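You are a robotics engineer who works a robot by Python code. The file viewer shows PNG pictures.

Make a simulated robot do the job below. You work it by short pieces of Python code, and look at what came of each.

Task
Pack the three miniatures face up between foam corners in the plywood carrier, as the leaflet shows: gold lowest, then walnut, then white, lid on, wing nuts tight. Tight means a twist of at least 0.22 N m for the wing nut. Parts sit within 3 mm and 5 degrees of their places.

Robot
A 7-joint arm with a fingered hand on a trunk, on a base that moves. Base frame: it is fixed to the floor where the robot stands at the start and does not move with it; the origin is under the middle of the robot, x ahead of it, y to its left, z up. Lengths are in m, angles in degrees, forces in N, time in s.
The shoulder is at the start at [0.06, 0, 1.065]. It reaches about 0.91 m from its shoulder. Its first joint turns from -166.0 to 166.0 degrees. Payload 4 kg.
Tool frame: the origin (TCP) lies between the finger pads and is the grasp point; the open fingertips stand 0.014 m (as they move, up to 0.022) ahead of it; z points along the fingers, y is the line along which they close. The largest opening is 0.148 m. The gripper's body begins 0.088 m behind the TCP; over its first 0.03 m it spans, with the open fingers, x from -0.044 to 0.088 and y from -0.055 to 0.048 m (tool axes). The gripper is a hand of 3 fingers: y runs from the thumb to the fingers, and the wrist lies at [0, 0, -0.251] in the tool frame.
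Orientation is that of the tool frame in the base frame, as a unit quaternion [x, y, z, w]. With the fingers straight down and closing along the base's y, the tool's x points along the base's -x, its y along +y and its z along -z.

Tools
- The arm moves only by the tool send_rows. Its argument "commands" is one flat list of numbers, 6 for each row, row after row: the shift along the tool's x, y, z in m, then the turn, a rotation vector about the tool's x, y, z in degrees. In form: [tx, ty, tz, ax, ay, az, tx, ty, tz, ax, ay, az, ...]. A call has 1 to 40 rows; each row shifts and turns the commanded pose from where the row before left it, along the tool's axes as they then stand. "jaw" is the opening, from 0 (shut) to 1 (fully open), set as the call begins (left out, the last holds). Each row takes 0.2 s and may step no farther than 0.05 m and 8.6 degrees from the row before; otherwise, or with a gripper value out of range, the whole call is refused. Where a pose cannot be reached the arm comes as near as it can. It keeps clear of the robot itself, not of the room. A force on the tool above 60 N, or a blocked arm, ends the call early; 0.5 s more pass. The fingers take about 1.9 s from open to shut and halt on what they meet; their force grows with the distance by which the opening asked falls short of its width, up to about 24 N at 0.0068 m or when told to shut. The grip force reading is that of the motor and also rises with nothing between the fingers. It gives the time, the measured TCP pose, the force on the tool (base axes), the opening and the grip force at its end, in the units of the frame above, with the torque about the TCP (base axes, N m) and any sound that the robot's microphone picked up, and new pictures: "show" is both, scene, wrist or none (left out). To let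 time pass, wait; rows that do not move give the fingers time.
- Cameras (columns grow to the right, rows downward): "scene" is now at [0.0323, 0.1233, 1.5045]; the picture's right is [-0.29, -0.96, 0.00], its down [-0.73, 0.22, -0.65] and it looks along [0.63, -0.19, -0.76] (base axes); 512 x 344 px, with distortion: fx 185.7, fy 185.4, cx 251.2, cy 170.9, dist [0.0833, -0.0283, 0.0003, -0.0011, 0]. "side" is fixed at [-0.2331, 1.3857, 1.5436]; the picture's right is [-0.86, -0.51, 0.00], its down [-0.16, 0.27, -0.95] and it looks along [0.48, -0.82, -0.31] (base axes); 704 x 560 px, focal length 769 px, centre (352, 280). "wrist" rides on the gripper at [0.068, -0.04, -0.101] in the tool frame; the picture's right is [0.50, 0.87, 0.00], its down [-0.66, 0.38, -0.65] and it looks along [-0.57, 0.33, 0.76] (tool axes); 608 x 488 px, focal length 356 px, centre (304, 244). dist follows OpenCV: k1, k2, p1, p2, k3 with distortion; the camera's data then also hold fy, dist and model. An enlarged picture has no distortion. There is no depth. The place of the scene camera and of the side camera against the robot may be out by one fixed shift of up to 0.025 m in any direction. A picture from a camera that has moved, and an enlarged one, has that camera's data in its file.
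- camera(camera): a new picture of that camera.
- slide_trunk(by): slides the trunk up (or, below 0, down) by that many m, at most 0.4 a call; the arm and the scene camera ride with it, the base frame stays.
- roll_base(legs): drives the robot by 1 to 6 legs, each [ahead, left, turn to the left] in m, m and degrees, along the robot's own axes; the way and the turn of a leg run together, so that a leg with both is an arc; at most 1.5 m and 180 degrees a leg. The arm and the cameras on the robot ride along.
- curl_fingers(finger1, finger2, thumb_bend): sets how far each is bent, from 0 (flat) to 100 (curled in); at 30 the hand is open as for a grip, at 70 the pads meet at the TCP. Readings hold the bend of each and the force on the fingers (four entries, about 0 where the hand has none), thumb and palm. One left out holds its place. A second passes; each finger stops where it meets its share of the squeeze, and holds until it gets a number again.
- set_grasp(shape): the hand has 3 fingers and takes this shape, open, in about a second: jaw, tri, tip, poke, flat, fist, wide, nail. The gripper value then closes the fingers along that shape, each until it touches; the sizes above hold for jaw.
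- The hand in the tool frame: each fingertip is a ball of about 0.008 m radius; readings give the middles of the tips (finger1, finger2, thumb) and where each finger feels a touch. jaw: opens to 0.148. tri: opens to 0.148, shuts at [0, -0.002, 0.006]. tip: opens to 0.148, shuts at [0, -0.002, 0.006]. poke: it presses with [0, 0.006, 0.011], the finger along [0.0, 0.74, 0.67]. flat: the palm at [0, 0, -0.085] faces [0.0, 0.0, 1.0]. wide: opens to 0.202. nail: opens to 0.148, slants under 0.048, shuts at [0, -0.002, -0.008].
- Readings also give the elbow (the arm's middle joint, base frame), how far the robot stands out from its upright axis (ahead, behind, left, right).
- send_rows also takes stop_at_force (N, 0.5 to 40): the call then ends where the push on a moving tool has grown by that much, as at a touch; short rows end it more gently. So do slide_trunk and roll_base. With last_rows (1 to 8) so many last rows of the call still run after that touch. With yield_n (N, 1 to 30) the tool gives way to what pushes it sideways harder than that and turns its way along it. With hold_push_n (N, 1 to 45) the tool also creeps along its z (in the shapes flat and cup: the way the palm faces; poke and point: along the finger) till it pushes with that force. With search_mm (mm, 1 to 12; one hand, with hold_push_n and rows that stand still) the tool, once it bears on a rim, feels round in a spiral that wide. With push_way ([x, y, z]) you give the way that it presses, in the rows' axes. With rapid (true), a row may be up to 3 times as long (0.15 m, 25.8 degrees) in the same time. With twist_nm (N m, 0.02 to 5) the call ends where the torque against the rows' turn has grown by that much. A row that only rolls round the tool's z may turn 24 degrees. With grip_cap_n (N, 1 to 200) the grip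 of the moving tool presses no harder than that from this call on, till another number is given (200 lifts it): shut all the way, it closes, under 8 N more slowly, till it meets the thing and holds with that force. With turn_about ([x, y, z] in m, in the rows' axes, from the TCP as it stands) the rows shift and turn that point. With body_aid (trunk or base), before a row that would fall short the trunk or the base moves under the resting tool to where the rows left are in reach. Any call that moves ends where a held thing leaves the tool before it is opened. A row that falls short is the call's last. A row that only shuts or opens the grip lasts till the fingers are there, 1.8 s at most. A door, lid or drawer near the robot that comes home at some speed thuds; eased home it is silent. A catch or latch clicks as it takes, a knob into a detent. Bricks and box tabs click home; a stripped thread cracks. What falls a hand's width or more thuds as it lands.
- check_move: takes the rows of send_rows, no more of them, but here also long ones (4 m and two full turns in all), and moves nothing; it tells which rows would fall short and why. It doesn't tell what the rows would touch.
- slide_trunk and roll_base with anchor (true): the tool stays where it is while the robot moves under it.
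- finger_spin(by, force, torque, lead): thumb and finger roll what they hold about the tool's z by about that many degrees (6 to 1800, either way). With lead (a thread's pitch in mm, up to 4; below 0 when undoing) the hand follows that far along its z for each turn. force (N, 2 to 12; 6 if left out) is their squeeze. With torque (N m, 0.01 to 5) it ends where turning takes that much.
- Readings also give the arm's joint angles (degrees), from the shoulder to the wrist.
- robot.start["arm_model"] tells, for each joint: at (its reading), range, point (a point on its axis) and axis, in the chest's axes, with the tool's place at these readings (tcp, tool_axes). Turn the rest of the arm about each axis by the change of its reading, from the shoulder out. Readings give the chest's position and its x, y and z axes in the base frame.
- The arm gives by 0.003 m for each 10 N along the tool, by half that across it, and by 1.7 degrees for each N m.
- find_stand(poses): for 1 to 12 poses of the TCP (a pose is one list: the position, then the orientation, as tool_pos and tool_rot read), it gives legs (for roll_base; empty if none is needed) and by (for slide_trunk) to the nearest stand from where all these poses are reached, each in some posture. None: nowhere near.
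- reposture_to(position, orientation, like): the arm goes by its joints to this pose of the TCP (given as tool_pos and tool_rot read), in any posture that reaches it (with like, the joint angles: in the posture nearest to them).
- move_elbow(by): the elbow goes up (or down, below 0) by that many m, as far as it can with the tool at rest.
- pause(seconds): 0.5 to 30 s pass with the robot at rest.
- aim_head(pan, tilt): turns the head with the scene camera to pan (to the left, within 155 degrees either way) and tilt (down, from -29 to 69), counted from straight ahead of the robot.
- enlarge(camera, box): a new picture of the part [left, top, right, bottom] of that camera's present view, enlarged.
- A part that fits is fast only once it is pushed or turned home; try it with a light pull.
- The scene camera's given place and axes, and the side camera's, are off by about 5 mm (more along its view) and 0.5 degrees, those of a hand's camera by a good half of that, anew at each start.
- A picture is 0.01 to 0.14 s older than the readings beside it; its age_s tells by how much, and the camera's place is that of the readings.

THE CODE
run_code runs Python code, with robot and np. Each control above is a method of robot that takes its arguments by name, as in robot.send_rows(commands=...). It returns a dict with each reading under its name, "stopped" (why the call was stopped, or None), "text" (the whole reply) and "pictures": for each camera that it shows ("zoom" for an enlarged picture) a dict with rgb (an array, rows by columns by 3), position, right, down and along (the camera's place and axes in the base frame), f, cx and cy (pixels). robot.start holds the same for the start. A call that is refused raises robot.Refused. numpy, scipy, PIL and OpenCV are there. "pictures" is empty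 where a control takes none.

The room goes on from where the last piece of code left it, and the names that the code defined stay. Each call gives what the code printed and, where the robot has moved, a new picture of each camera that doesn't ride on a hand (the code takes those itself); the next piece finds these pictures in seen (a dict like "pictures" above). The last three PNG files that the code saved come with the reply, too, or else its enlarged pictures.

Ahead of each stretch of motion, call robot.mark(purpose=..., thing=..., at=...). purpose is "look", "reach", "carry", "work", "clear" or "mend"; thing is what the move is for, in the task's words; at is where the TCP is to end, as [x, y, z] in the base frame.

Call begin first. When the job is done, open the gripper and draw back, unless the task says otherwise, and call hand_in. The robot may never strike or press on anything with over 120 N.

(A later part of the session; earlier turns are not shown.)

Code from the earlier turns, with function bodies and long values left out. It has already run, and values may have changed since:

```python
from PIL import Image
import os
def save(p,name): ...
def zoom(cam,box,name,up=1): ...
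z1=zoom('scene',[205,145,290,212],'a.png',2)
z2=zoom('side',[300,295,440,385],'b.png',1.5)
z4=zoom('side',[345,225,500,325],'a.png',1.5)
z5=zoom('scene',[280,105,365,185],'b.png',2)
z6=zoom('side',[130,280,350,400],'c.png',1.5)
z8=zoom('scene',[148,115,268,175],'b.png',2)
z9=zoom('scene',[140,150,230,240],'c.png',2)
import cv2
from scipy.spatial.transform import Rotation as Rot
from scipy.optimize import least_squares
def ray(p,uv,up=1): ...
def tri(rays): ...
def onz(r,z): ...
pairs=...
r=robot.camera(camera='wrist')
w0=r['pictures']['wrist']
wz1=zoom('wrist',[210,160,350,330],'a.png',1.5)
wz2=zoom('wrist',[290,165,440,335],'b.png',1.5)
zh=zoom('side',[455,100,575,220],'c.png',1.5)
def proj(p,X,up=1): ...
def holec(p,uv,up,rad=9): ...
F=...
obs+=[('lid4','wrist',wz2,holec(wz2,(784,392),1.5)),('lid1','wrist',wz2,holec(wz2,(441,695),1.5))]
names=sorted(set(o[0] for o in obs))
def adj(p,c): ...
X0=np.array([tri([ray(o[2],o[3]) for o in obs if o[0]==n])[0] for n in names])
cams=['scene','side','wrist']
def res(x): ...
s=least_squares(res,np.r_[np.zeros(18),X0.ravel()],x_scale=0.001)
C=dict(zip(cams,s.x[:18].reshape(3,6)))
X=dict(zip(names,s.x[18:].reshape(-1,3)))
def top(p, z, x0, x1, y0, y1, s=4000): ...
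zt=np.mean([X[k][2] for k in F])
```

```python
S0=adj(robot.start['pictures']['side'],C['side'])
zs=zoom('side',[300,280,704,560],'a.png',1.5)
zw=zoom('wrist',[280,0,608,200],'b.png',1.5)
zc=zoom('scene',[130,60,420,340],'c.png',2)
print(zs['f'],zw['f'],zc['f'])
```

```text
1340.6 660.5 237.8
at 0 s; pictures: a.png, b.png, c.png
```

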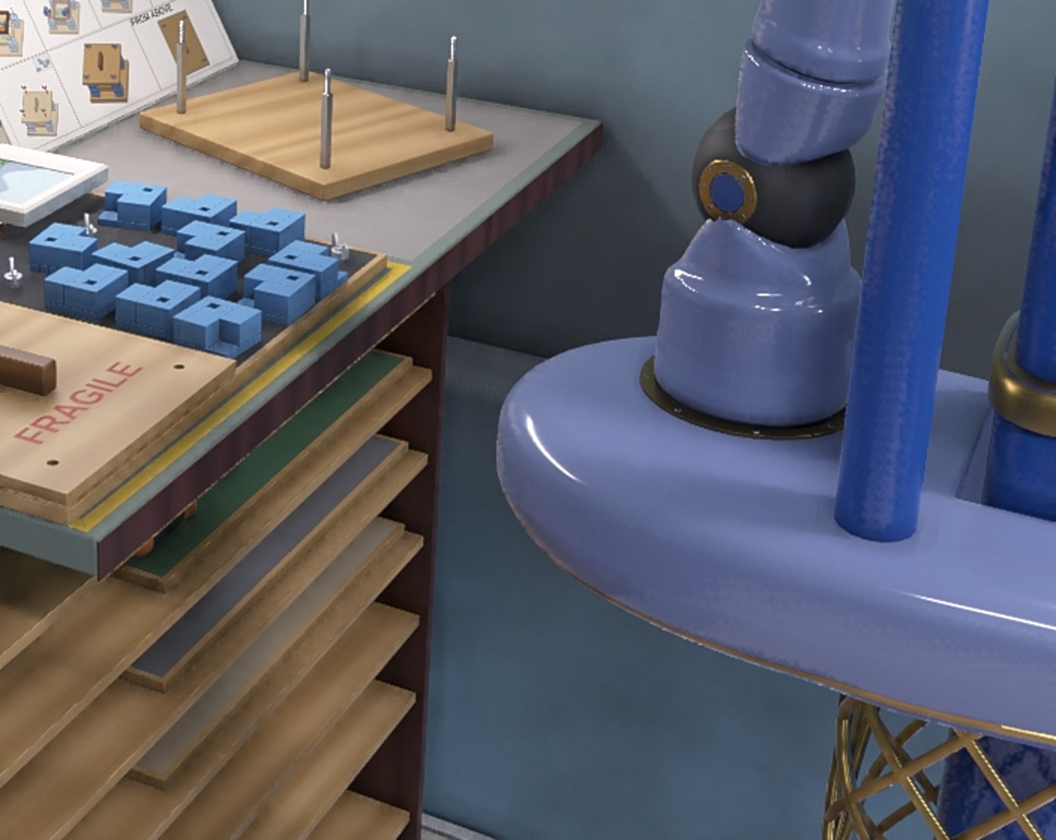

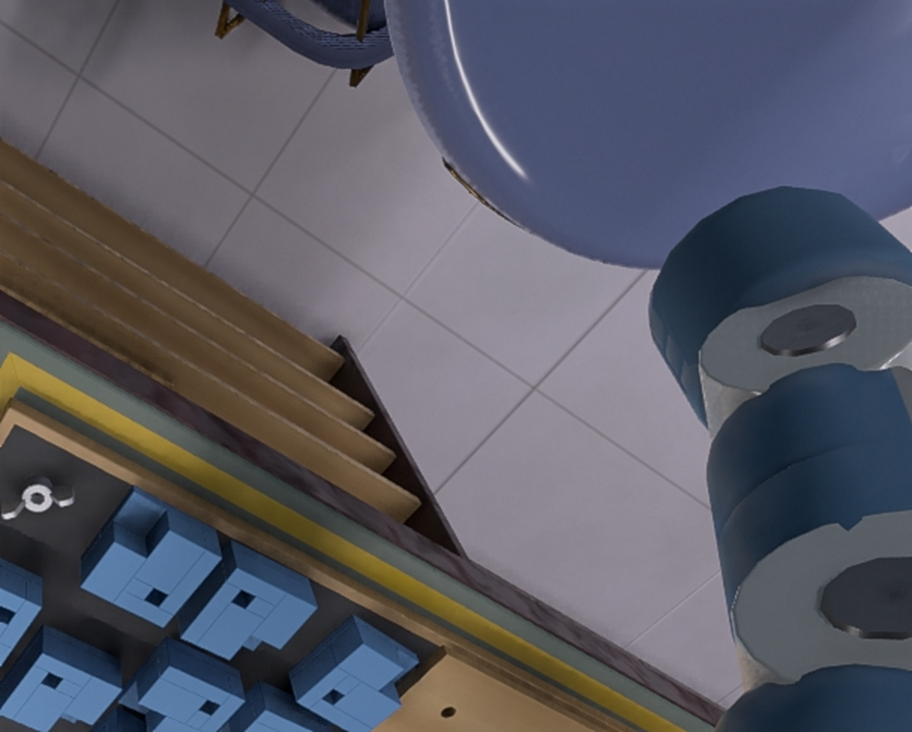

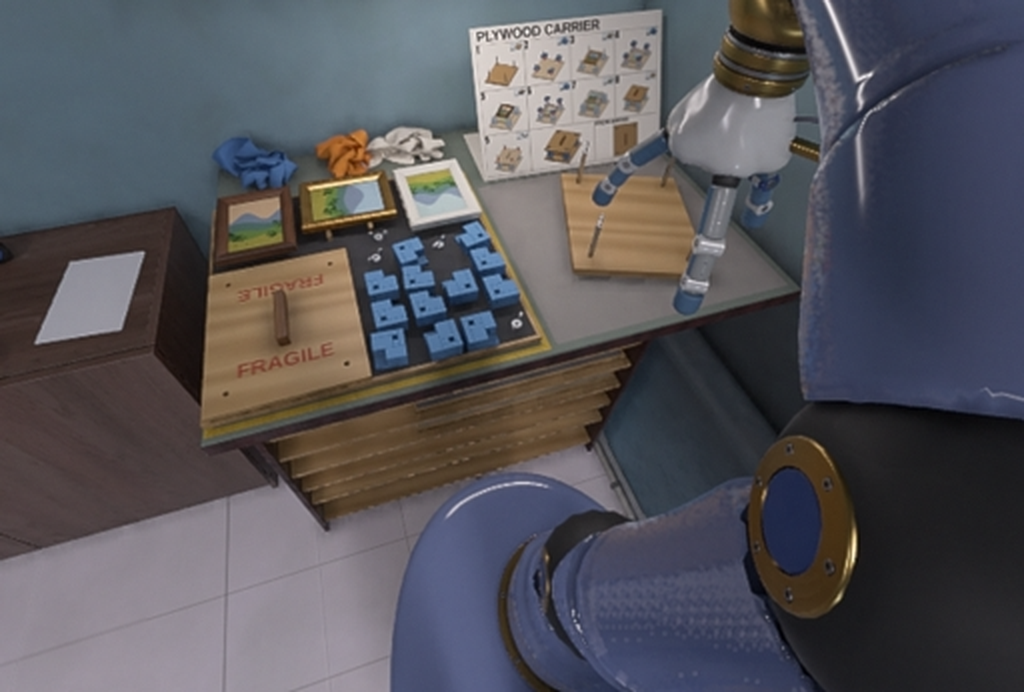

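```python
A_s=lambda p:adj(p,C['side']);A_c=lambda p:adj(p,C['scene']);A_w=lambda p:adj(p,C['wrist'])
print('table corner NL',tri([ray(A_s(zs),(98,543),1.5),ray(A_c(zc),(202,447),2)]))
print('table corner NR',tri([ray(A_s(zs),(602,121),1.5),ray(A_c(zc),(799,289),2)]))
print('table corner FR',tri([ray(A_s(zs),(240,60),1.5),ray(A_c(zc),(661,152),2)]))
print('tray corner',tri([ray(A_s(zs),(386,255),1.5),ray(A_w(zw),(16,402),1.5)]))
for z in (0.82,0.85,0.88):
    print(z,[onz(ray(A_w(zw),uv,1.5),z)[:2] for uv in [(385,10),(410,100),(450,170),(520,228),(600,262)]])
    print(z,[onz(ray(A_c(zc),uv,2),z)[:2] for uv in [(520,473),(470,485),(420,540),(600,505)]])
print('side deck tip at y=0', [ (lambda o,d:o+d*(y-o[1])/d[1])(*ray(A_s(zs),(497,450),1.5)) for y in (0,0.05,0.1)])
print('base', [onz(ray(A_w(zw),uv,1.5),z)[:2] for uv in [(357,84),(220,36)] for z in (0,0.15,0.3)])
print('cab foot',onz(ray(A_w(zw),(343,337),1.5),0))
# shelf above
sc=robot.start['pictures']['scene']
zsh=zoom('scene',[60,0,400,60],'a.png',2)
zss=zoom('side',[20,0,420,200],'b.png',1.5)
for P in ([[0.673,-0.505,1.02,0,1,0,0],[0.734,-0.342,0.92,0,1,0,0],[0.636,0.055,0.92,0,1,0,0],[0.45,0.11,0.92,0,1,0,0]],
          [[0.80,0.13,0.92,0,1,0,0],[0.60,-0.385,1.04,0,1,0,0]],[[0.78,0.30,0.92,0,1,0,0],[0.60,-0.385,1.04,0,1,0,0]]):
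    print(robot.find_stand(poses=P)['text'])
```

```text
table corner NL (array([0.3785, 0.3963, 0.8829]), [np.float64(0.0003898422580765116), np.float64(0.00038984225807657346)])
table corner NR (array([ 0.3681, -0.5865,  0.8903]), [np.float64(0.002117992788984006), np.float64(0.002117992788984112)])
table corner FR (array([ 0.7948, -0.5842,  0.8927]), [np.float64(0.002118042967632645), np.float64(0.0021180429676329296)])
tray corner (array([ 0.4008, -0.1157,  0.8976]), [np.float64(0.0018370937154020676), np.float64(0.0018370937154020492)])
0.82 [array([ 0.1988, -0.0495]), array([ 0.2187, -0.017 ]), array([0.2309, 0.0189]), array([0.2329, 0.0665]), array([0.2246, 0.1126])]
0.82 [array([ 0.2389, -0.0229]), array([0.2438, 0.0517]), array([0.1958, 0.1369]), array([ 0.1664, -0.1132])]
0.85 [array([ 0.1997, -0.0583]), array([ 0.2184, -0.0278]), array([0.2298, 0.006 ]), array([0.2318, 0.0507]), array([0.2239, 0.094 ])]
0.85 [array([ 0.2302, -0.0163]), array([0.2349, 0.0551]), array([0.1889, 0.1367]), array([ 0.1607, -0.1028])]
0.88 [array([ 0.2006, -0.0671]), array([ 0.2181, -0.0386]), array([ 0.2288, -0.0069]), array([0.2306, 0.0349]), array([0.2233, 0.0755])]
0.88 [array([ 0.2214, -0.0097]), array([0.2259, 0.0585]), array([0.1819, 0.1365]), array([ 0.155 , -0.0923])]
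side deck tip at y=0 [array([0.2513, 0.    , 0.8039]), array([0.2336, 0.05  , 0.8314]), array([0.216, 0.1  , 0.859])]
base [array([0.2449, 0.2126]), array([0.2414, 0.1661]), array([0.2379, 0.1196]), array([0.286, 0.047]), array([0.2778, 0.0193]), array([ 0.2696, -0.0084])]
cab foot [0.4849 0.3956 0.    ]
legs: [[0.15, -0.15, 0.0]]
by: 0.0
legs: [[0.15, 0.0, 0.0]]
by: 0.0
legs: None
by: None
at 0 s; pictures: scene, side, a.png, b.png
```

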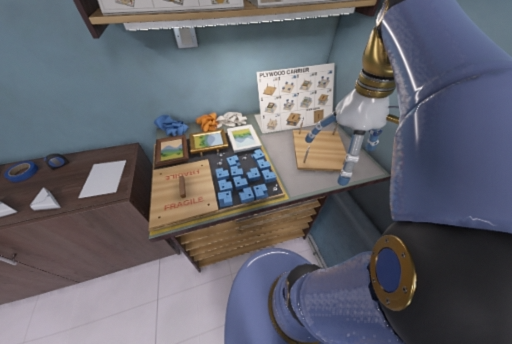

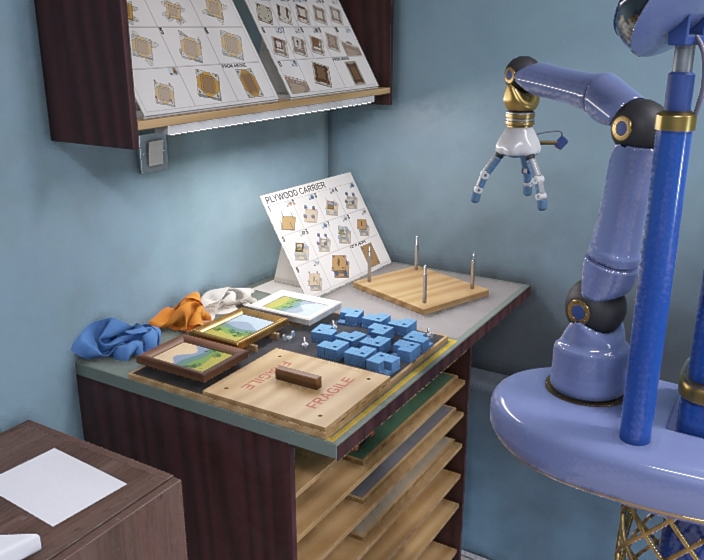

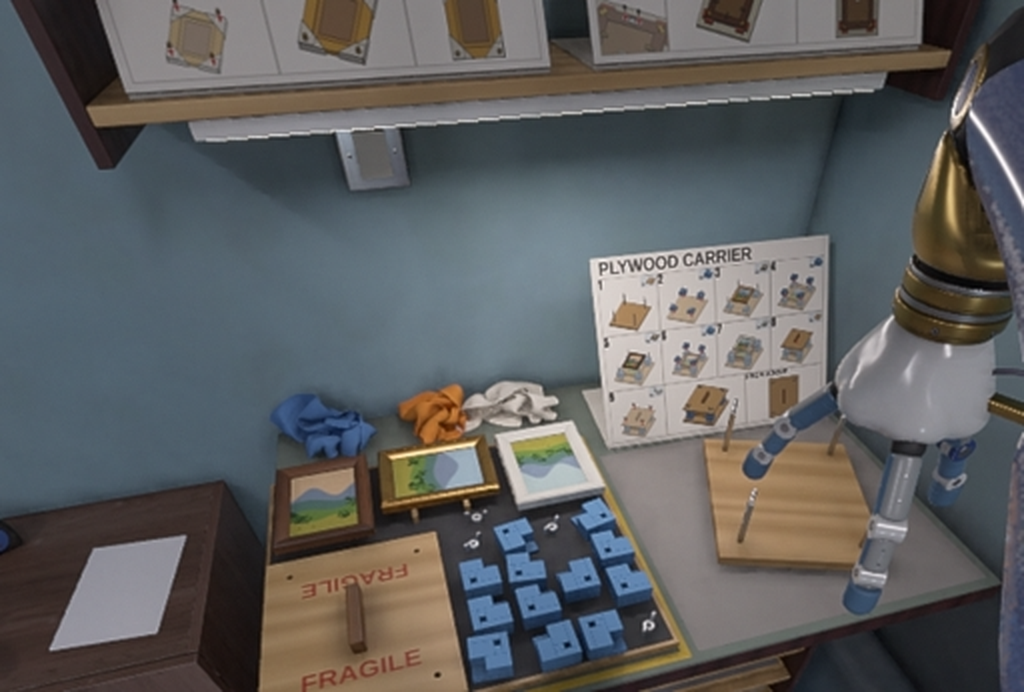

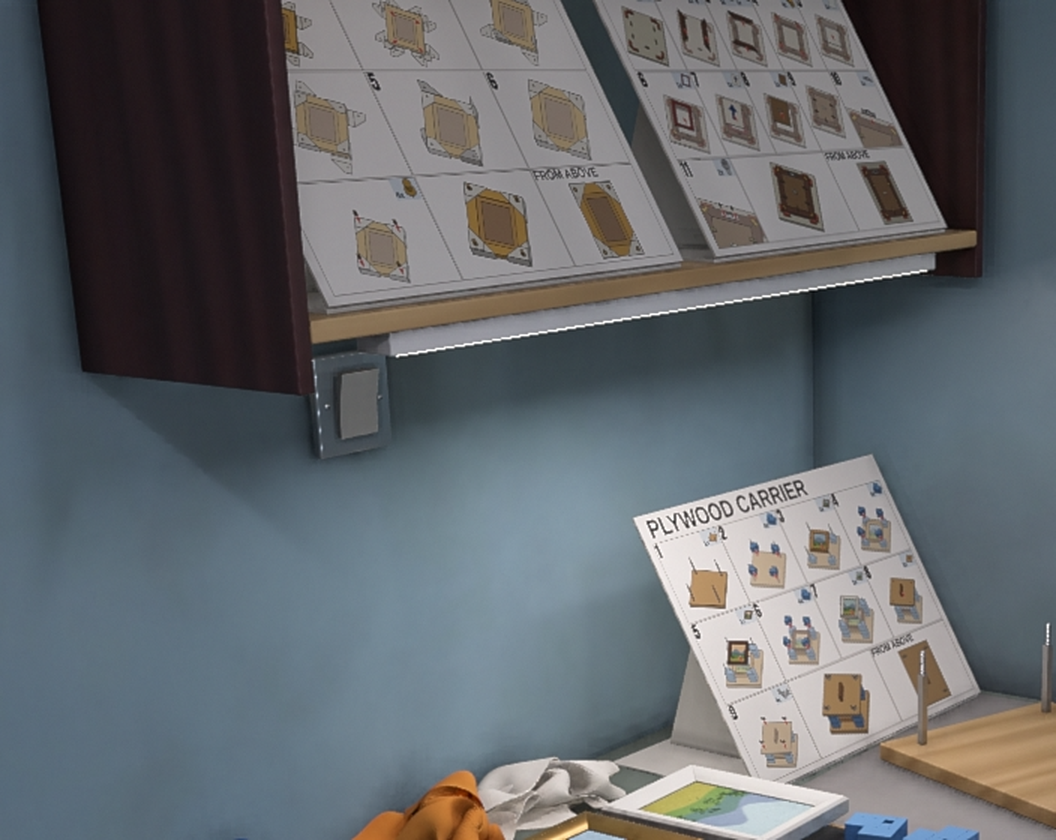

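```python
def T2(a,b): 
    X_,e=tri([ray(*a),ray(*b)]);return X_,np.round(e[0],4)
c_=A_c(zsh);s_=A_s(zss)
print('shelf side bottom front L',T2((c_,(100,168),2),(s_,(303,394),1.5)))
print('shelf side bottom front R',T2((c_,(942,99),2),(s_,(980,277),1.5)))
print('lamp L',T2((c_,(197,141),2),(s_,(392,356),1.5)))
print('lamp R',T2((c_,(884,89),2),(s_,(934,269),1.5)))
print('shelf R',T2((c_,(950,50),2),(s_,(976,232),1.5)))
print('leaflet TL',T2((c_,(590,259),2),(s_,(634,518),1.5)))
print('leaflet TR',T2((c_,(829,236),2),(s_,(873,455),1.5)))
print('leaflet BL',T2((c_,(610,448),2),(s_,(770,790),1.5)))
print('leaflet BR',T2((A_c(z5),(600,150),2),(A_s(z4),(316,332),1.5)))
c8=A_c(z8);s6=A_s(z6)
for n,a,b in [('gold pic',(386,274),(357,382)),('gold pic',(395,377),(527,424)),('gold pic',(633,338),(690,332)),('gold pic',(610,239),(541,297)),
  ('gold out',(345,251),(285,380)),('gold out',(355,404),(516,445)),('gold out',(679,349),(761,318)),
  ('wal pic',(109,324),(108,502)),('wal pic',(105,485),(350,575)),('wal pic',(291,447),(491,490)),('wal pic',(279,295),(260,431)),
  ('wal out',(66,299),(31,500)),('wal out',(57,515),(354,591)),('wal out',(339,461),(569,476)),
  ('wal bot',(62,533),(354,624)),
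  ('wh pic',(708,226),(636,259)),('wh pic',(858,200),(738,209)),('wh pic',(919,333),(955,253)),
  ('wh out',(664,205),(566,258)),('wh out',(727,396),(862,324)),('wh out',(968,348),(1015,241)),('wh bot',(730,412),(862,350)),
  ('nut1',(615,430),(764,406)),('nut2',(607,502),(841,439))]:
    print(n,T2((c8,a,2),(s6,b,1.5)))
Image.fromarray(top(c8,0.924,0.66,0.92,-0.15,0.42,1800)).save('a.png')
```

```text
shelf side bottom front L (array([0.8118, 0.3829, 1.3526]), np.float64(0.0002))
shelf side bottom front R (array([ 0.8068, -0.5911,  1.3514]), np.float64(0.0005))
lamp L (array([0.8177, 0.289 , 1.3669]), np.float64(0.0004))
lamp R (array([ 0.8148, -0.5045,  1.3655]), np.float64(0.0003))
shelf R (array([ 0.8021, -0.5719,  1.4   ]), np.float64(0.0007))
leaflet TL (array([ 0.9609, -0.1715,  1.1488]), np.float64(0.0002))
leaflet TR (array([ 0.936 , -0.5836,  1.1477]), np.float64(0.0004))
leaflet BL (array([ 0.8013, -0.1611,  0.9009]), np.float64(0.0009))
leaflet BR (array([ 0.7933, -0.5821,  0.89  ]), np.float64(0.0001))
gold pic (array([0.8455, 0.1958, 0.9256]), np.float64(0.0001))
gold pic (array([0.7457, 0.1988, 0.9287]), np.float64(0.0018))
gold pic (array([0.7507, 0.067 , 0.9241]), np.float64(0.0017))
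gold pic (array([0.8442, 0.0628, 0.9233]), np.float64(0.0005))
gold out (array([0.8698, 0.2168, 0.929 ]), np.float64(0.0003))
gold out (array([0.7321, 0.2219, 0.9288]), np.float64(0.0004))
gold out (array([0.726 , 0.0447, 0.9295]), np.float64(0.0007))
wal pic (array([0.8464, 0.3522, 0.9254]), np.float64(0.0001))
wal pic (array([0.7129, 0.3526, 0.9239]), np.float64(0.0004))
wal pic (array([0.7156, 0.2584, 0.9239]), np.float64(0.0009))
wal pic (array([0.8476, 0.2579, 0.9233]), np.float64(0.0001))
wal out (array([0.8689, 0.3743, 0.9304]), np.float64(0.0007))
wal out (array([0.6915, 0.3736, 0.9301]), np.float64(0.0002))
wal out (array([0.6932, 0.234 , 0.9268]), np.float64(0.0003))
wal bot (array([0.6911, 0.3758, 0.917 ]), np.float64(0.0003))
wh pic (array([0.8315, 0.0041, 0.9278]), np.float64(0.0006))
wh pic (array([ 0.8376, -0.0919,  0.9231]), np.float64(0.0001))
wh pic (array([ 0.7027, -0.0891,  0.9253]), np.float64(0.0005))
wh out (array([0.8581, 0.0257, 0.9298]), np.float64(0.0002))
wh out (array([0.6797, 0.0279, 0.93  ]), np.float64(0.0006))
wh out (array([ 0.6798, -0.1103,  0.9287]), np.float64(0.0002))
wh bot (array([0.6809, 0.0268, 0.9165]), np.float64(0.0003))
nut1 (array([0.6941, 0.0893, 0.9077]), np.float64(0.0001))
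nut2 (array([0.6415, 0.1035, 0.9075]), np.float64(0.0001))
at 0 s; pictures: a.png
```

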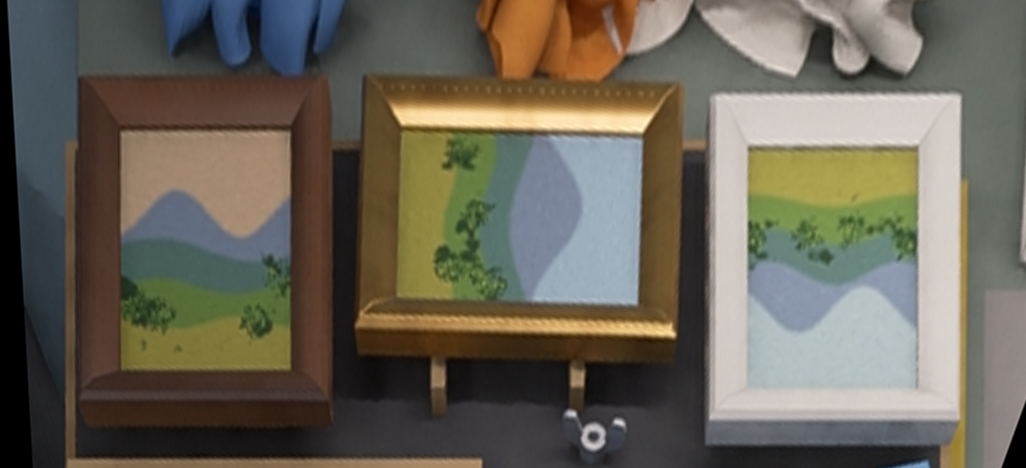

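```python
from scipy.ndimage import map_coordinates, gaussian_filter
from scipy.spatial.transform import Slerp
import pickle
def Rz(a):
    a=np.radians(a);return np.array([[np.cos(a),-np.sin(a),0],[np.sin(a),np.cos(a),0],[0,0,1]])
R0=np.diag([-1.,1,-1])
def Rt(psi): return Rz(psi)@R0
ST={'r':robot.start}
def pose(r=None):
    r=r or ST['r'];return np.array(r['tool_pos']),Rot.from_quat(r['tool_rot']).as_matrix()
def yaw_of(R):
    M=R@R0;a=np.degrees(np.arctan2(M[1,0],M[0,0]));return a-360 if a>95 else a
FO=dict(a=0.0137,b=0.0353,n=0.0168,h=0.0044,H=0.025)
def foam_poly(d=None):
    d=d or FO;a,b,n=d['a'],d['b'],d['n']
    return np.array([(-a,-a),(b,-a),(b,n),(n,n),(n,b),(-a,b)])
def foam_edges(d=None,step=0.002,hole=True):
    d=d or FO;P=foam_poly(d);h=d['h'];out=[]
    Hh=np.array([(-h,-h),(-h,h),(h,h),(h,-h)])
    for k,(poly,ns) in enumerate(((P,[14,9,5,5,9,14]),(Hh,[4]*4))):
        if k and not hole: break
        for i in range(len(poly)):
            p,q=poly[i],poly[(i+1)%len(poly)];t=(q-p)/np.linalg.norm(q-p);nr=np.array([t[1],-t[0]])
            for s_ in np.linspace(0.15,0.85,ns[i]) if not k else np.linspace(0.3,0.7,4): out.append([*(p+(q-p)*s_),0,*nr,0])
    return np.array(out)
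def edge_obs(p,P,N,rng,sign=-1,sig=0.7,thr=2.5,chan=None):
    # P,N world points and outward normals -> found image points, image normals, strength
    g=np.asarray(p['rgb']).astype(float);g=g.mean(2) if chan is None else g@np.array(chan)
    g=gaussian_filter(g,sig)
    uv=proj(p,P);T=np.cross(N,[0,0,1.]) if N.shape[1]==3 else N[:,3:]
    t=proj(p,P+T*1e-4)-uv;t/=np.linalg.norm(t,axis=1)[:,None]
    n=np.stack([t[:,1],-t[:,0]],1);n*=np.sign(((proj(p,P+N[:,:3]*1e-4)-uv)*n).sum(1))[:,None]
    s_=np.arange(-rng,rng+.01,0.2);prof=0
    for k in(-1,0,1):
        q=uv[:,None]+n[:,None]*s_[None,:,None]+k*t[:,None]
        prof=prof+(map_coordinates(g,[q[...,1]+n[:,None,1]*.7,q[...,0]+n[:,None,0]*.7],order=1,mode='nearest')-map_coordinates(g,[q[...,1]-n[:,None,1]*.7,q[...,0]-n[:,None,0]*.7],order=1,mode='nearest'))/3
    prof=np.abs(prof) if sign==0 else prof*sign
    i=prof.argmax(1);st=prof.max(1);off=[]
    for k in range(len(i)):
        lo,hi=max(0,i[k]-6),min(len(s_),i[k]+7);w=np.clip(prof[k,lo:hi]-0.6*st[k],0,None)
        off.append((w*s_[lo:hi]).sum()/max(w.sum(),1e-9))
    off=np.array(off);Hh,W=g.shape
    ok=(st>thr)&(i>0)&(i<len(s_)-1)&(uv[:,0]>2)&(uv[:,0]<W-3)&(uv[:,1]>2)&(uv[:,1]<Hh-3)
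    return uv+n*off[:,None],n,ok
def fit_foam(pics,x,rngs=(6,3,2),dims=False):
    # x = hole x,y,z(top), angle of local u axis (deg); z fixed
    x=np.array(x,float)
    for rng in rngs:
        E=foam_edges();O=[]
        for p in pics:
            R=Rz(x[3]);O.append(edge_obs(p,E[:,:3]@R.T+x[:3],E[:,3:]@R.T,rng))
        def f(y):
            R=Rz(y[2]*1000);P=E[:,:3]@R.T+[y[0],y[1],x[2]]
            return np.concatenate([((proj(p,P)-q)*n).sum(1)[ok] for p,(q,n,ok) in zip(pics,O)])
        s=least_squares(f,[x[0],x[1],x[3]/1000],loss='cauchy',f_scale=0.4,x_scale=0.001)
        x[[0,1,3]]=s.x*[1,1,1000]
    return x,np.median(np.abs(s.fun)),len(s.fun),O
ang0=dict(A=86,B=-90,C=-90,D=0,E=-90,F=-97,G=-173,H=-180,I=0,J=-90,K=-90,L=11)
BL={};allO={}
pics=[A_c(z1),A_w(wz1),A_w(wz2),A_s(z2)]
for k in F:
    x,e,n,O=fit_foam(pics,[*X[k][:2],zt,ang0[k]],(3,2,2));BL[k]=x;allO[k]=O;print(k,x,round(e,2),n)
def f(y):
    d=dict(zip('abnh',y));E=foam_edges(d);r=[]
    for k in F:
        R=Rz(BL[k][3]);P=E[:,:3]@R.T+BL[k][:3]
        r+=[((proj(p,P)-q)*n).sum(1)[ok] for p,(q,n,ok) in zip(pics,allO[k])]
    return np.concatenate(r)
print(least_squares(f,[FO[c] for c in 'abnh'],loss='cauchy',f_scale=0.4,x_scale=0.001).x)
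def draw(p,polys,name,up=2,crop=None):
    im=cv2.resize(np.asarray(p['rgb']).astype(np.uint8),None,fx=up,fy=up,interpolation=cv2.INTER_CUBIC)
    for P in polys:
        uv=proj(p,P,up);cv2.polylines(im,[np.round(uv*16).astype(np.int32)],True,(255,0,0),1,cv2.LINE_AA,4)
    if crop: im=im[crop[1]:crop[3],crop[0]:crop[2]]
    Image.fromarray(im).save(name)
def foam_w(x,dz=0):
    P=np.c_[foam_poly(),np.zeros(6)];return P@Rz(x[3]).T+x[:3]+[0,0,dz]
draw(A_s(z2),[foam_w(BL[k]) for k in F]+[foam_w(BL[k],-0.025) for k in 'ADCL'],'a.png',1.5)
wz3=zoom('wrist',[60,120,200,240],'b.png',1.5)
wz4=zoom('wrist',[330,220,540,390],'c.png',1.5)
```

```text
A [ 0.4513  0.1066  0.9242 85.1209] 0.19 216
B [  0.491    0.1164   0.9242 -90.0534] 0.24 251
C [  0.5582   0.1163   0.9242 -90.0087] 0.22 286
D [0.4228 0.0254 0.9242 0.9469] 0.21 278
E [  0.491    0.0534   0.9242 -90.0441] 0.2 288
F [  0.5528   0.0556   0.9242 -97.1796] 0.25 288
G [   0.6359    0.0554    0.9242 -172.6443] 0.24 288
H [   0.4436   -0.0126    0.9242 -180.9186] 0.22 288
I [ 0.5169 -0.0305  0.9242 -0.664 ] 0.25 285
J [  0.4909  -0.0726   0.9242 -90.1979] 0.22 257
K [  0.5581  -0.0727   0.9242 -90.1656] 0.2 232
L [ 0.6257 -0.0892  0.9242 11.6496] 0.28 215
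[0.0139 0.0356 0.0169 0.0044]
at 0 s; pictures: a.png, b.png, c.png
```

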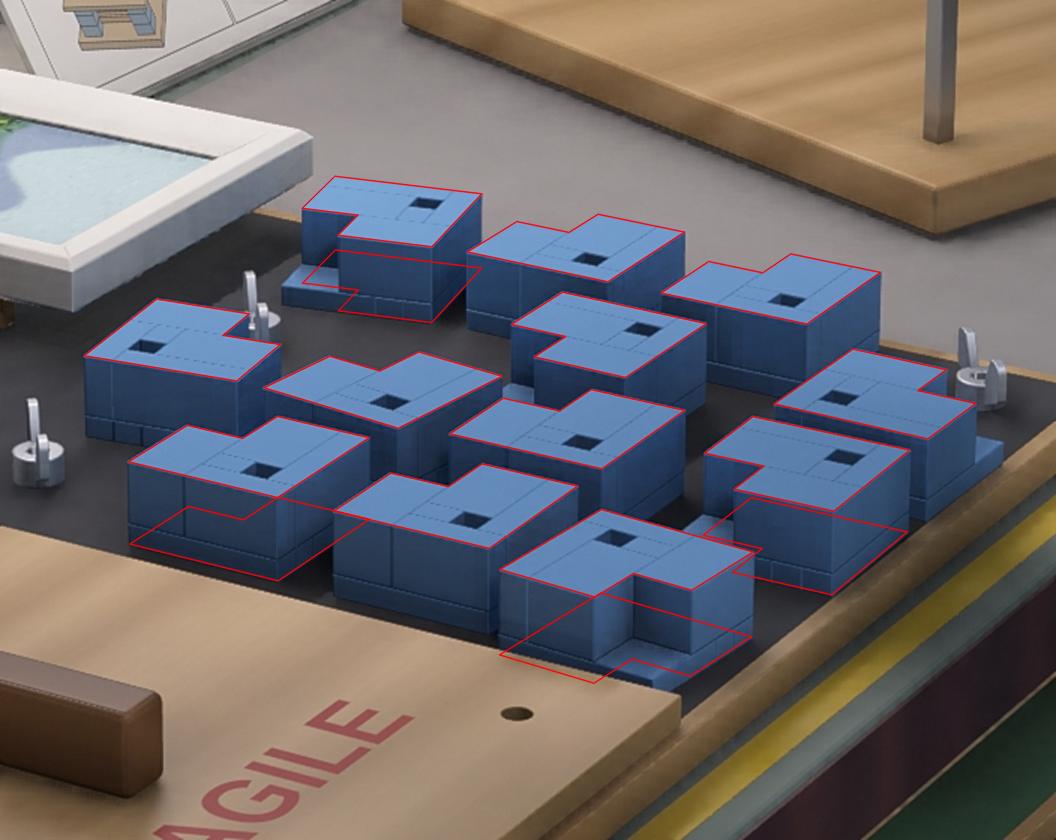

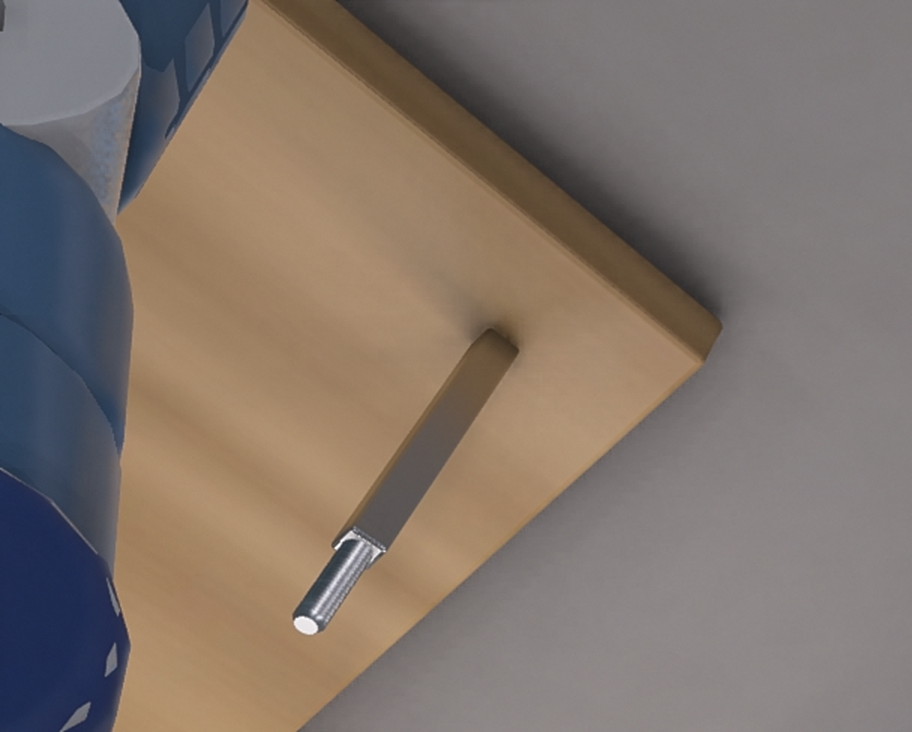

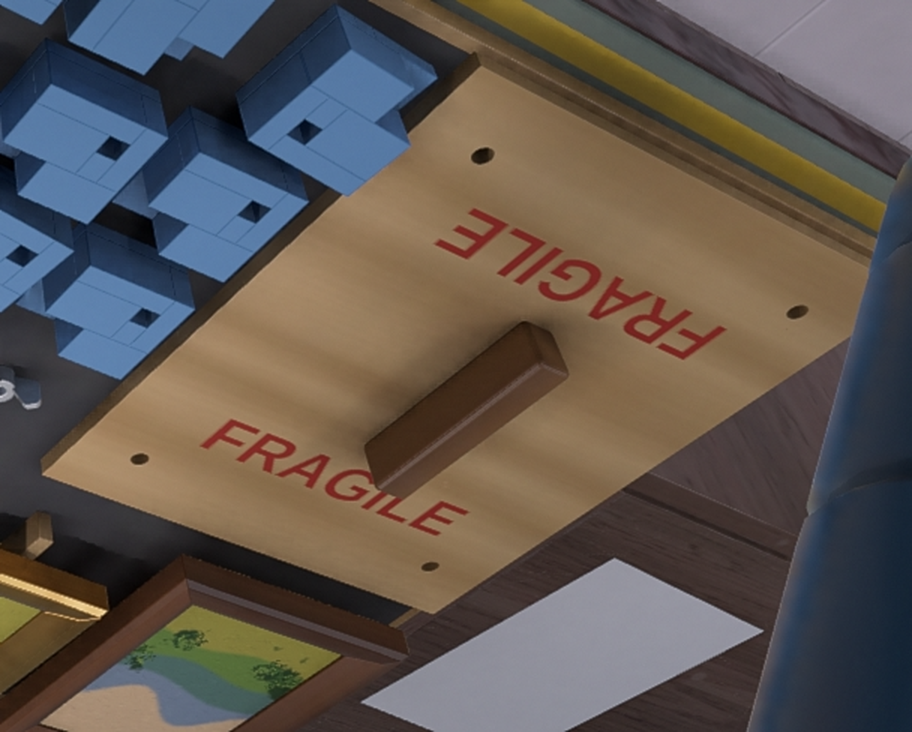

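```python
def brief(r):
    p,R=pose(r)
    print('t',r['time_s'],'stop',r['stopped'],'p',p,'yaw %.2f'%yaw_of(R),'zax',R[:2,2],'F',r['ft_force'],'T',r['wrist_torque'],'gap',r['finger_gap'],'gf',r['gripper_force'],'q',r['joint angles'])
robot.mark(purpose='reach',thing='foam corners',at=[0.385,-0.317,1.222])
r=robot.roll_base(legs=[[0.103,-0.16,0]]);ST['r']=r
print(r['text'])
w1=robot.camera(camera='wrist')['pictures']['wrist'];save(w1,'a.png')
```

```text
time_s: 1.8
tool_pos: [0.3857, -0.3179, 1.2208]
tool_rot: [-0.001, 1.0, 0.0, 0.0]
ft_force: [0.2, 0.1, 0.2]
wrist_torque: [-0.03, 0.0, -0.03]
finger_gap: 0.1479
gripper_force: 0.0
shape: jaw
bend: [30.0, 30.0, 30.0]
finger forces: [0.0, 0.0, 0.0, 0.1, 0.0, 0.0]
fingertips: [[0.0706, 0.0403, 0.0061], [-0.0704, 0.041, 0.0052], [0.0002, -0.0821, 0.0051]]
joint angles: [21.7, -14.0, -10.3, 97.6, -2.5, 96.2, -121.9]
elbow: [0.1184, -0.1491, 1.4004]
trunk travel left (down, up): [-0.5, 0.09]
robot x, y, heading: [0.1051, -0.1606, 0.1]
stands out: [0.366, 0.353, 0.318, 0.299]
chest position: [0.1032, -0.1614, 1.0652]
chest axes: [[1.0, 0.0022, -0.0003], [-0.0022, 1.0, 0.0002], [0.0003, -0.0002, 1.0]]
head pan, tilt: [-16.7, 49.2]
at 2 s; pictures: scene, side, a.png
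```

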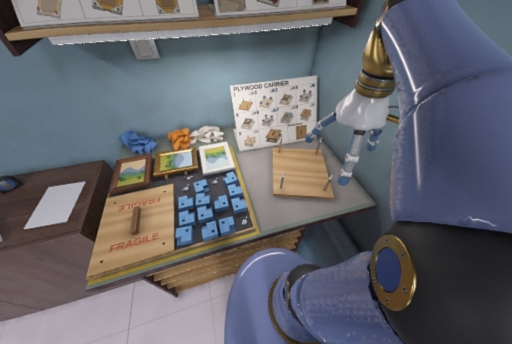

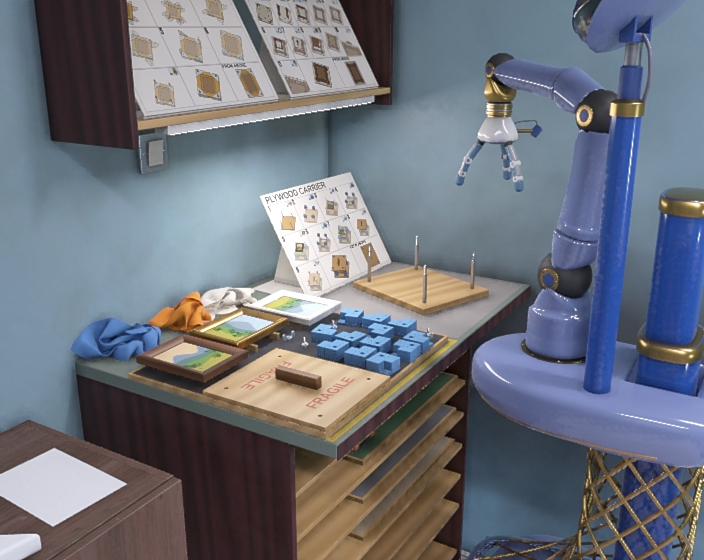

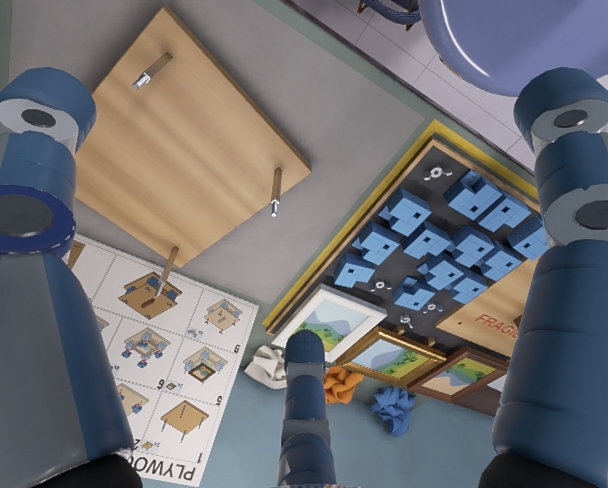

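```python
print(r['tool_rot'],r['tool_pos'])
w1a=zoom('wrist',[330,150,550,325],'x.png')
w1b=zoom('wrist',[110,0,210,100],'x1.png')
w1c=zoom('wrist',[230,140,330,230],'x2.png')
w1d=zoom('wrist',[120,225,220,315],'x3.png')
c1a=zoom('scene',[262,130,348,205],'b.png',2)
c1b=zoom('scene',[165,165,262,250],'x4.png',2)
def mosaic(ps,name,cols=2,s=1):
    ims=[cv2.resize(np.asarray(p['rgb'] if isinstance(p,dict) else p).astype(np.uint8),None,fx=s,fy=s,interpolation=cv2.INTER_CUBIC) for p in ps]
    h=max(i.shape[0] for i in ims);w=max(i.shape[1] for i in ims);rows=-(-len(ims)//cols)
    M=np.zeros((h*rows,w*cols,3),np.uint8)
    for k,i in enumerate(ims): M[k//cols*h:k//cols*h+i.shape[0],k%cols*w:k%cols*w+i.shape[1]]=i
    Image.fromarray(M).save(name)
for f_ in ('x.png','x1.png','x2.png','x3.png','x4.png'): os.remove(f_)
mosaic([w1a,w1b,w1c,w1d],'a.png')
```

```text
[-0.001, 1.0, 0.0, 0.0] [0.3857, -0.3179, 1.2208]
at 2 s; pictures: b.png, a.png
```

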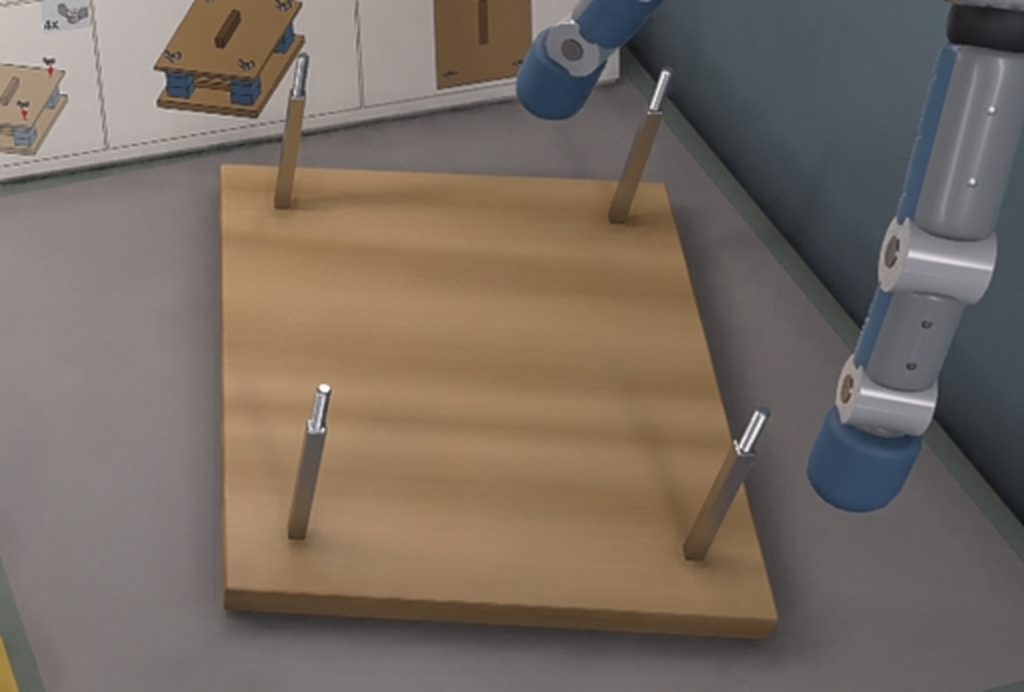

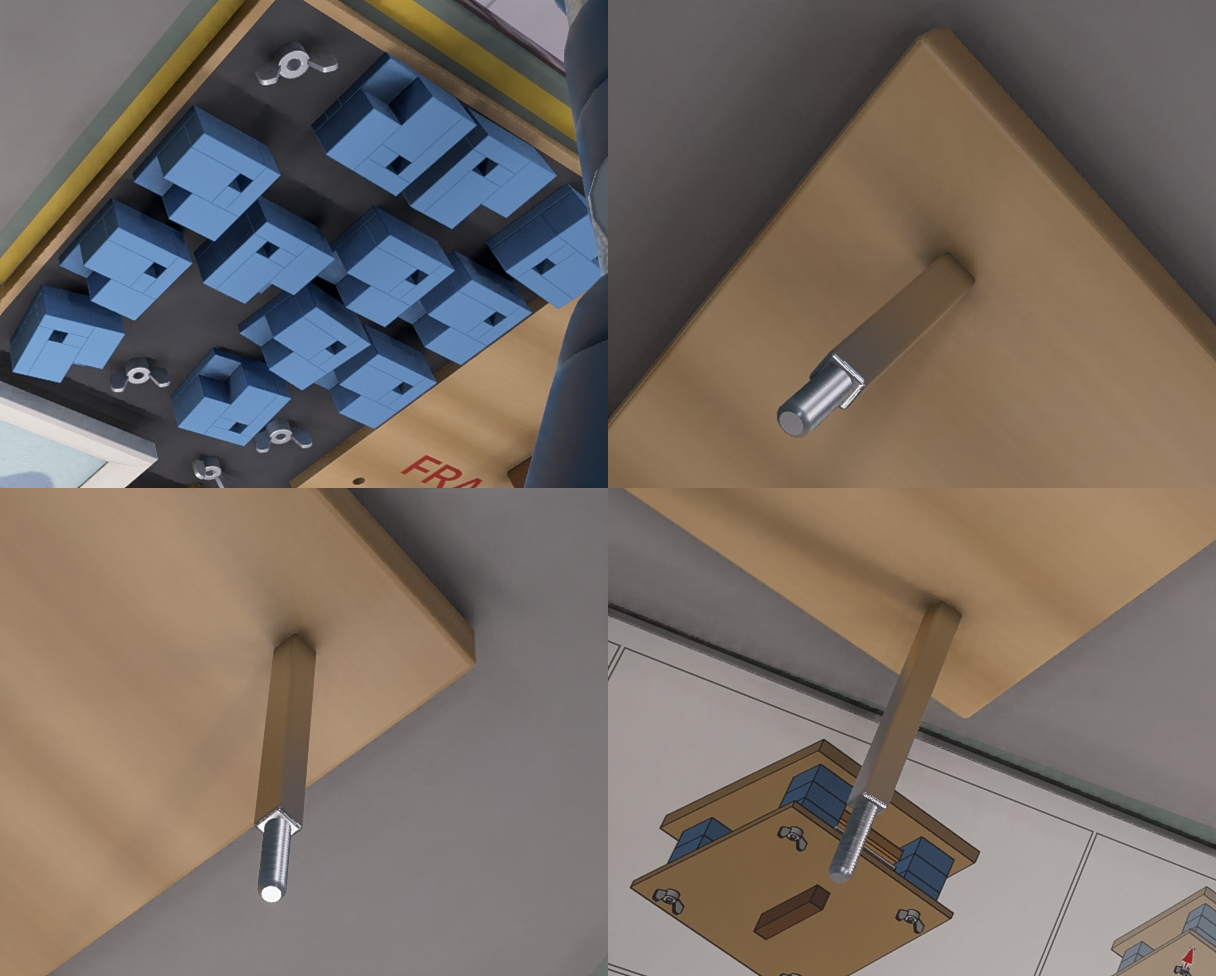

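```python
OBS=[]  # (name,cam,view,pic,uv,sigma px)
def addo(n,cam,view,p,uv,up=1,sg=0.5): OBS.append((n,cam,view,p,(np.array(uv,float)+.5)/up-.5,sg))
for n,c,p,uv in obs:
    if n in F: addo(n,c,c+'0',p,uv)
def camadj(p,c):
    B=np.stack([p['right'],p['down'],p['along']],1);U,_,Vt=np.linalg.svd(B);B=U@Vt
    q=dict(p);q['position']=p['position']+B@c[:3];B=B@Rot.from_rotvec(c[3:]).as_matrix()
    q['right'],q['down'],q['along']=B.T;return q
for k in F:
    addo(k,'wrist','wrist1',w1a,holec(w1a,proj(A_w(w1a),X[k])[0],1,12))
    addo(k,'scene','scene1',c1b,holec(c1b,proj(A_c(c1b),X[k])[0],1,9))
for n,uv in dict(lid1=(632,119),lid2=(324,184),lid3=(317,513),lid4=(684,421)).items(): addo(n,'scene','scene0',z9,holec(z9,uv,2,7))
for n,uv in dict(lid1=(719,498),lid2=(462,651),lid3=(912,783)).items(): addo(n,'side','side0',z6,holec(z6,uv,1.5,11))
addo('lid4','side','side0',z2,holec(z2,(516,713),1.5,15))
for n,uv in dict(lid1=(140,459),lid2=(430,566),lid3=(797,312),lid4=(483,156)).items(): addo(n,'wrist','wrist0',wz4,holec(wz4,uv,1.5,10))
addo('lid1','wrist','wrist1',w1a,holec(w1a,(359,481),1,5))
addo('NL','wrist','wrist0',wz3,(306,625),1.5,0.7)
addo('NR','wrist','wrist1',w1b,(791-608,423),1,1);addo('NL','wrist','wrist1',w1c,(271.5,894-488),1,0.7);addo('FL','wrist','wrist1',w1d,(839.5-608,877-488),1,1)
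for n,uv in dict(NL=(324,389),NR=(765,411),FL=(303,58),FR=(667,70)).items(): addo(n,'scene','scene1',c1a,uv,2,0.7)
for n,uv in dict(NL=(404,356),FL=(353,108)).items(): addo(n,'scene','scene0',z5,uv,2,0.7)
for n,uv in dict(NL=(548,353),FL=(168,229),FR=(491.5,156),NR=(878,269)).items(): addo(n,'side','side0',z4,uv,1.5,0.7)
CC={c:np.zeros(6) for c in cams};VV={};PT={}
def rect(y): # centre x,y,z, angle/1000, La, Lb
    R=Rz(y[3]*1000);return {n:np.array(y[:3])+R@[sx*y[4]/2,sy*y[5]/2,0] for n,(sx,sy) in dict(NL=(-1,1),FL=(1,1),FR=(1,-1),NR=(-1,-1)).items()}
def ba(verbose=True):
    global CC,VV,PT
    names=sorted(set(o[0] for o in OBS));views=sorted(set(o[2] for o in OBS))
    X0=np.array([PT[n] if n in PT else tri([ray(o[3],o[4]) for o in OBS if o[0]==n])[0] for n in names])
    nv=len(views);grp={}
    for o in OBS: grp.setdefault((o[1],o[2],id(o[3])),[]).append(o)
    def un(x): return dict(zip(cams,x[:18].reshape(3,6))),dict(zip(views,x[18:18+6*nv].reshape(-1,6))),dict(zip(names,x[18+6*nv:].reshape(-1,3)))
    def res(x):
        C_,V_,X_=un(x);r=[]
        for (c,v,_),os_ in grp.items():
            q=camadj(os_[0][3],C_[c]+V_[v])
            r.append(((proj(q,np.array([X_[o[0]] for o in os_]))-np.array([o[4] for o in os_]))/np.array([o[5] for o in os_])[:,None]).ravel())
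        for c in cams:
            s=(0.003,0.005) if c=='wrist' else (0.015,0.009);r+=[C_[c][:3]/s[0],C_[c][3:]/s[1]]
        for v in views: r+=[V_[v][:3]/0.0003,V_[v][3:]/0.0007]
        for g in (list(F),[n for n in names if n[:3]=='lid'],['NL','FL','FR','NR']):
            zs=np.array([X_[k][2] for k in g]);r.append((zs-zs.mean())/0.00015)
        r.append((X_['NL']+X_['FR']-X_['NR']-X_['FL'])[:2]/0.0001)
        r.append([(np.linalg.norm(X_['NL']-X_['FR'])-np.linalg.norm(X_['NR']-X_['FL']))/0.0001,
          (np.linalg.norm(X_['NL']-X_['FL'])-np.linalg.norm(X_['lid1']-X_['lid4']))/0.0002,(np.linalg.norm(X_['NL']-X_['NR'])-np.linalg.norm(X_['lid3']-X_['lid4']))/0.0002])
        return np.concatenate(r)
    x0=np.r_[np.concatenate([CC[c] for c in cams]),np.concatenate([VV.get(v,np.zeros(6)) for v in views]),X0.ravel()]
    s=least_squares(res,x0,x_scale=0.001,loss='soft_l1',f_scale=2)
    CC,VV,PT=un(s.x);sd=np.sqrt(np.diag(np.linalg.inv(s.jac.T@s.jac)));Cs,Vs,Ps=un(sd)
    if verbose:
        print('rms',np.sqrt(np.mean(s.fun**2)),'max',np.abs(s.fun).max())
        for c in cams: print(c,CC[c]*1000,Cs[c]*1000)
        for v in views: print(v,np.round(VV[v]*1000,2))
        for n in names: print(n,PT[n],np.round(Ps[n]*1000,2))
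ba()
```

```text
rms 1.500461514804613 max 13.678188879875961
scene [-15.0454 -13.0021 -25.5208   5.2675  -1.0504   2.1912] [3.3541 3.3869 3.2119 2.2147 2.3443 1.839 ]
side [ -3.9973 -13.2464 -24.622    0.2593  -0.5033  -0.2204] [4.8376 3.8354 6.0344 1.273  2.2477 1.308 ]
wrist [-1.067  -1.4538  0.9038 -0.6458  3.6142  2.915 ] [3.0013 3.0301 2.9721 1.4624 1.7513 1.7573]
scene0 [-0.05  0.04 -0.03 -0.2  -0.26  0.1 ]
scene1 [ 0.04 -0.04  0.02  0.24  0.25 -0.09]
side0 [-0.   -0.   -0.01  0.   -0.   -0.  ]
wrist0 [-0.16  0.06 -0.09 -0.18 -0.44  0.4 ]
wrist1 [ 0.15 -0.08  0.1   0.16  0.52 -0.34]
A [0.4545 0.1121 0.9175] [3.18 3.22 3.24]
B [0.4949 0.1218 0.9175] [3.21 3.25 3.24]
C [0.5627 0.1219 0.9175] [3.27 3.28 3.24]
D [0.4255 0.0293 0.9175] [3.13 3.15 3.23]
E [0.4948 0.0577 0.9175] [3.18 3.2  3.24]
F [0.5577 0.0599 0.9175] [3.23 3.23 3.24]
FL [ 0.7413 -0.3449  0.9995] [3.38 3.22 3.17]
FR [ 0.6792 -0.5105  0.9995] [3.37 3.24 3.17]
G [0.6414 0.0599 0.9176] [3.32 3.28 3.24]
H [ 0.4465 -0.0095  0.9175] [3.13 3.13 3.23]
I [ 0.5211 -0.0277  0.9175] [3.17 3.15 3.24]
J [ 0.4946 -0.0706  0.9175] [3.14 3.12 3.23]
K [ 0.5629 -0.0709  0.9175] [3.19 3.15 3.24]
L [ 0.6311 -0.0872  0.9176] [3.27 3.19 3.24]
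NL [ 0.5383 -0.2686  0.9996] [3.14 3.09 3.16]
NR [ 0.4761 -0.4342  0.9995] [3.13 3.11 3.17]
lid1 [0.6578 0.1905 0.9001] [3.41 3.41 3.27]
lid2 [0.6576 0.3673 0.9001] [3.52 3.62 3.27]
lid3 [0.4409 0.3679 0.9001] [3.34 3.51 3.27]
lid4 [0.4409 0.1911 0.9001] [3.21 3.3  3.26]
at 2 s; pictures: none, as the robot has not moved
```

```python
def cal(p,c,v=None): return camadj(p,CC[c]+(VV[v] if v else 0))
def outl(th=3,drop=False):
    global OBS
    keep=[]
    for o in OBS:
        e=(proj(cal(o[3],o[1],o[2]),PT[o[0]])[0]-o[4])/o[5]
        if np.linalg.norm(e)>th: print(o[:3],e)
        else: keep.append(o)
    if drop: OBS=keep
outl(2.5)
```

```text
('C', 'wrist', 'wrist1') [-13.6782   0.9069]
('G', 'wrist', 'wrist1') [-12.4057   0.7265]
('L', 'wrist', 'wrist1') [-12.4558   0.8683]
('lid1', 'wrist', 'wrist1') [ 3.3681 -0.8725]
at 2 s; pictures: none, as the robot has not moved
```

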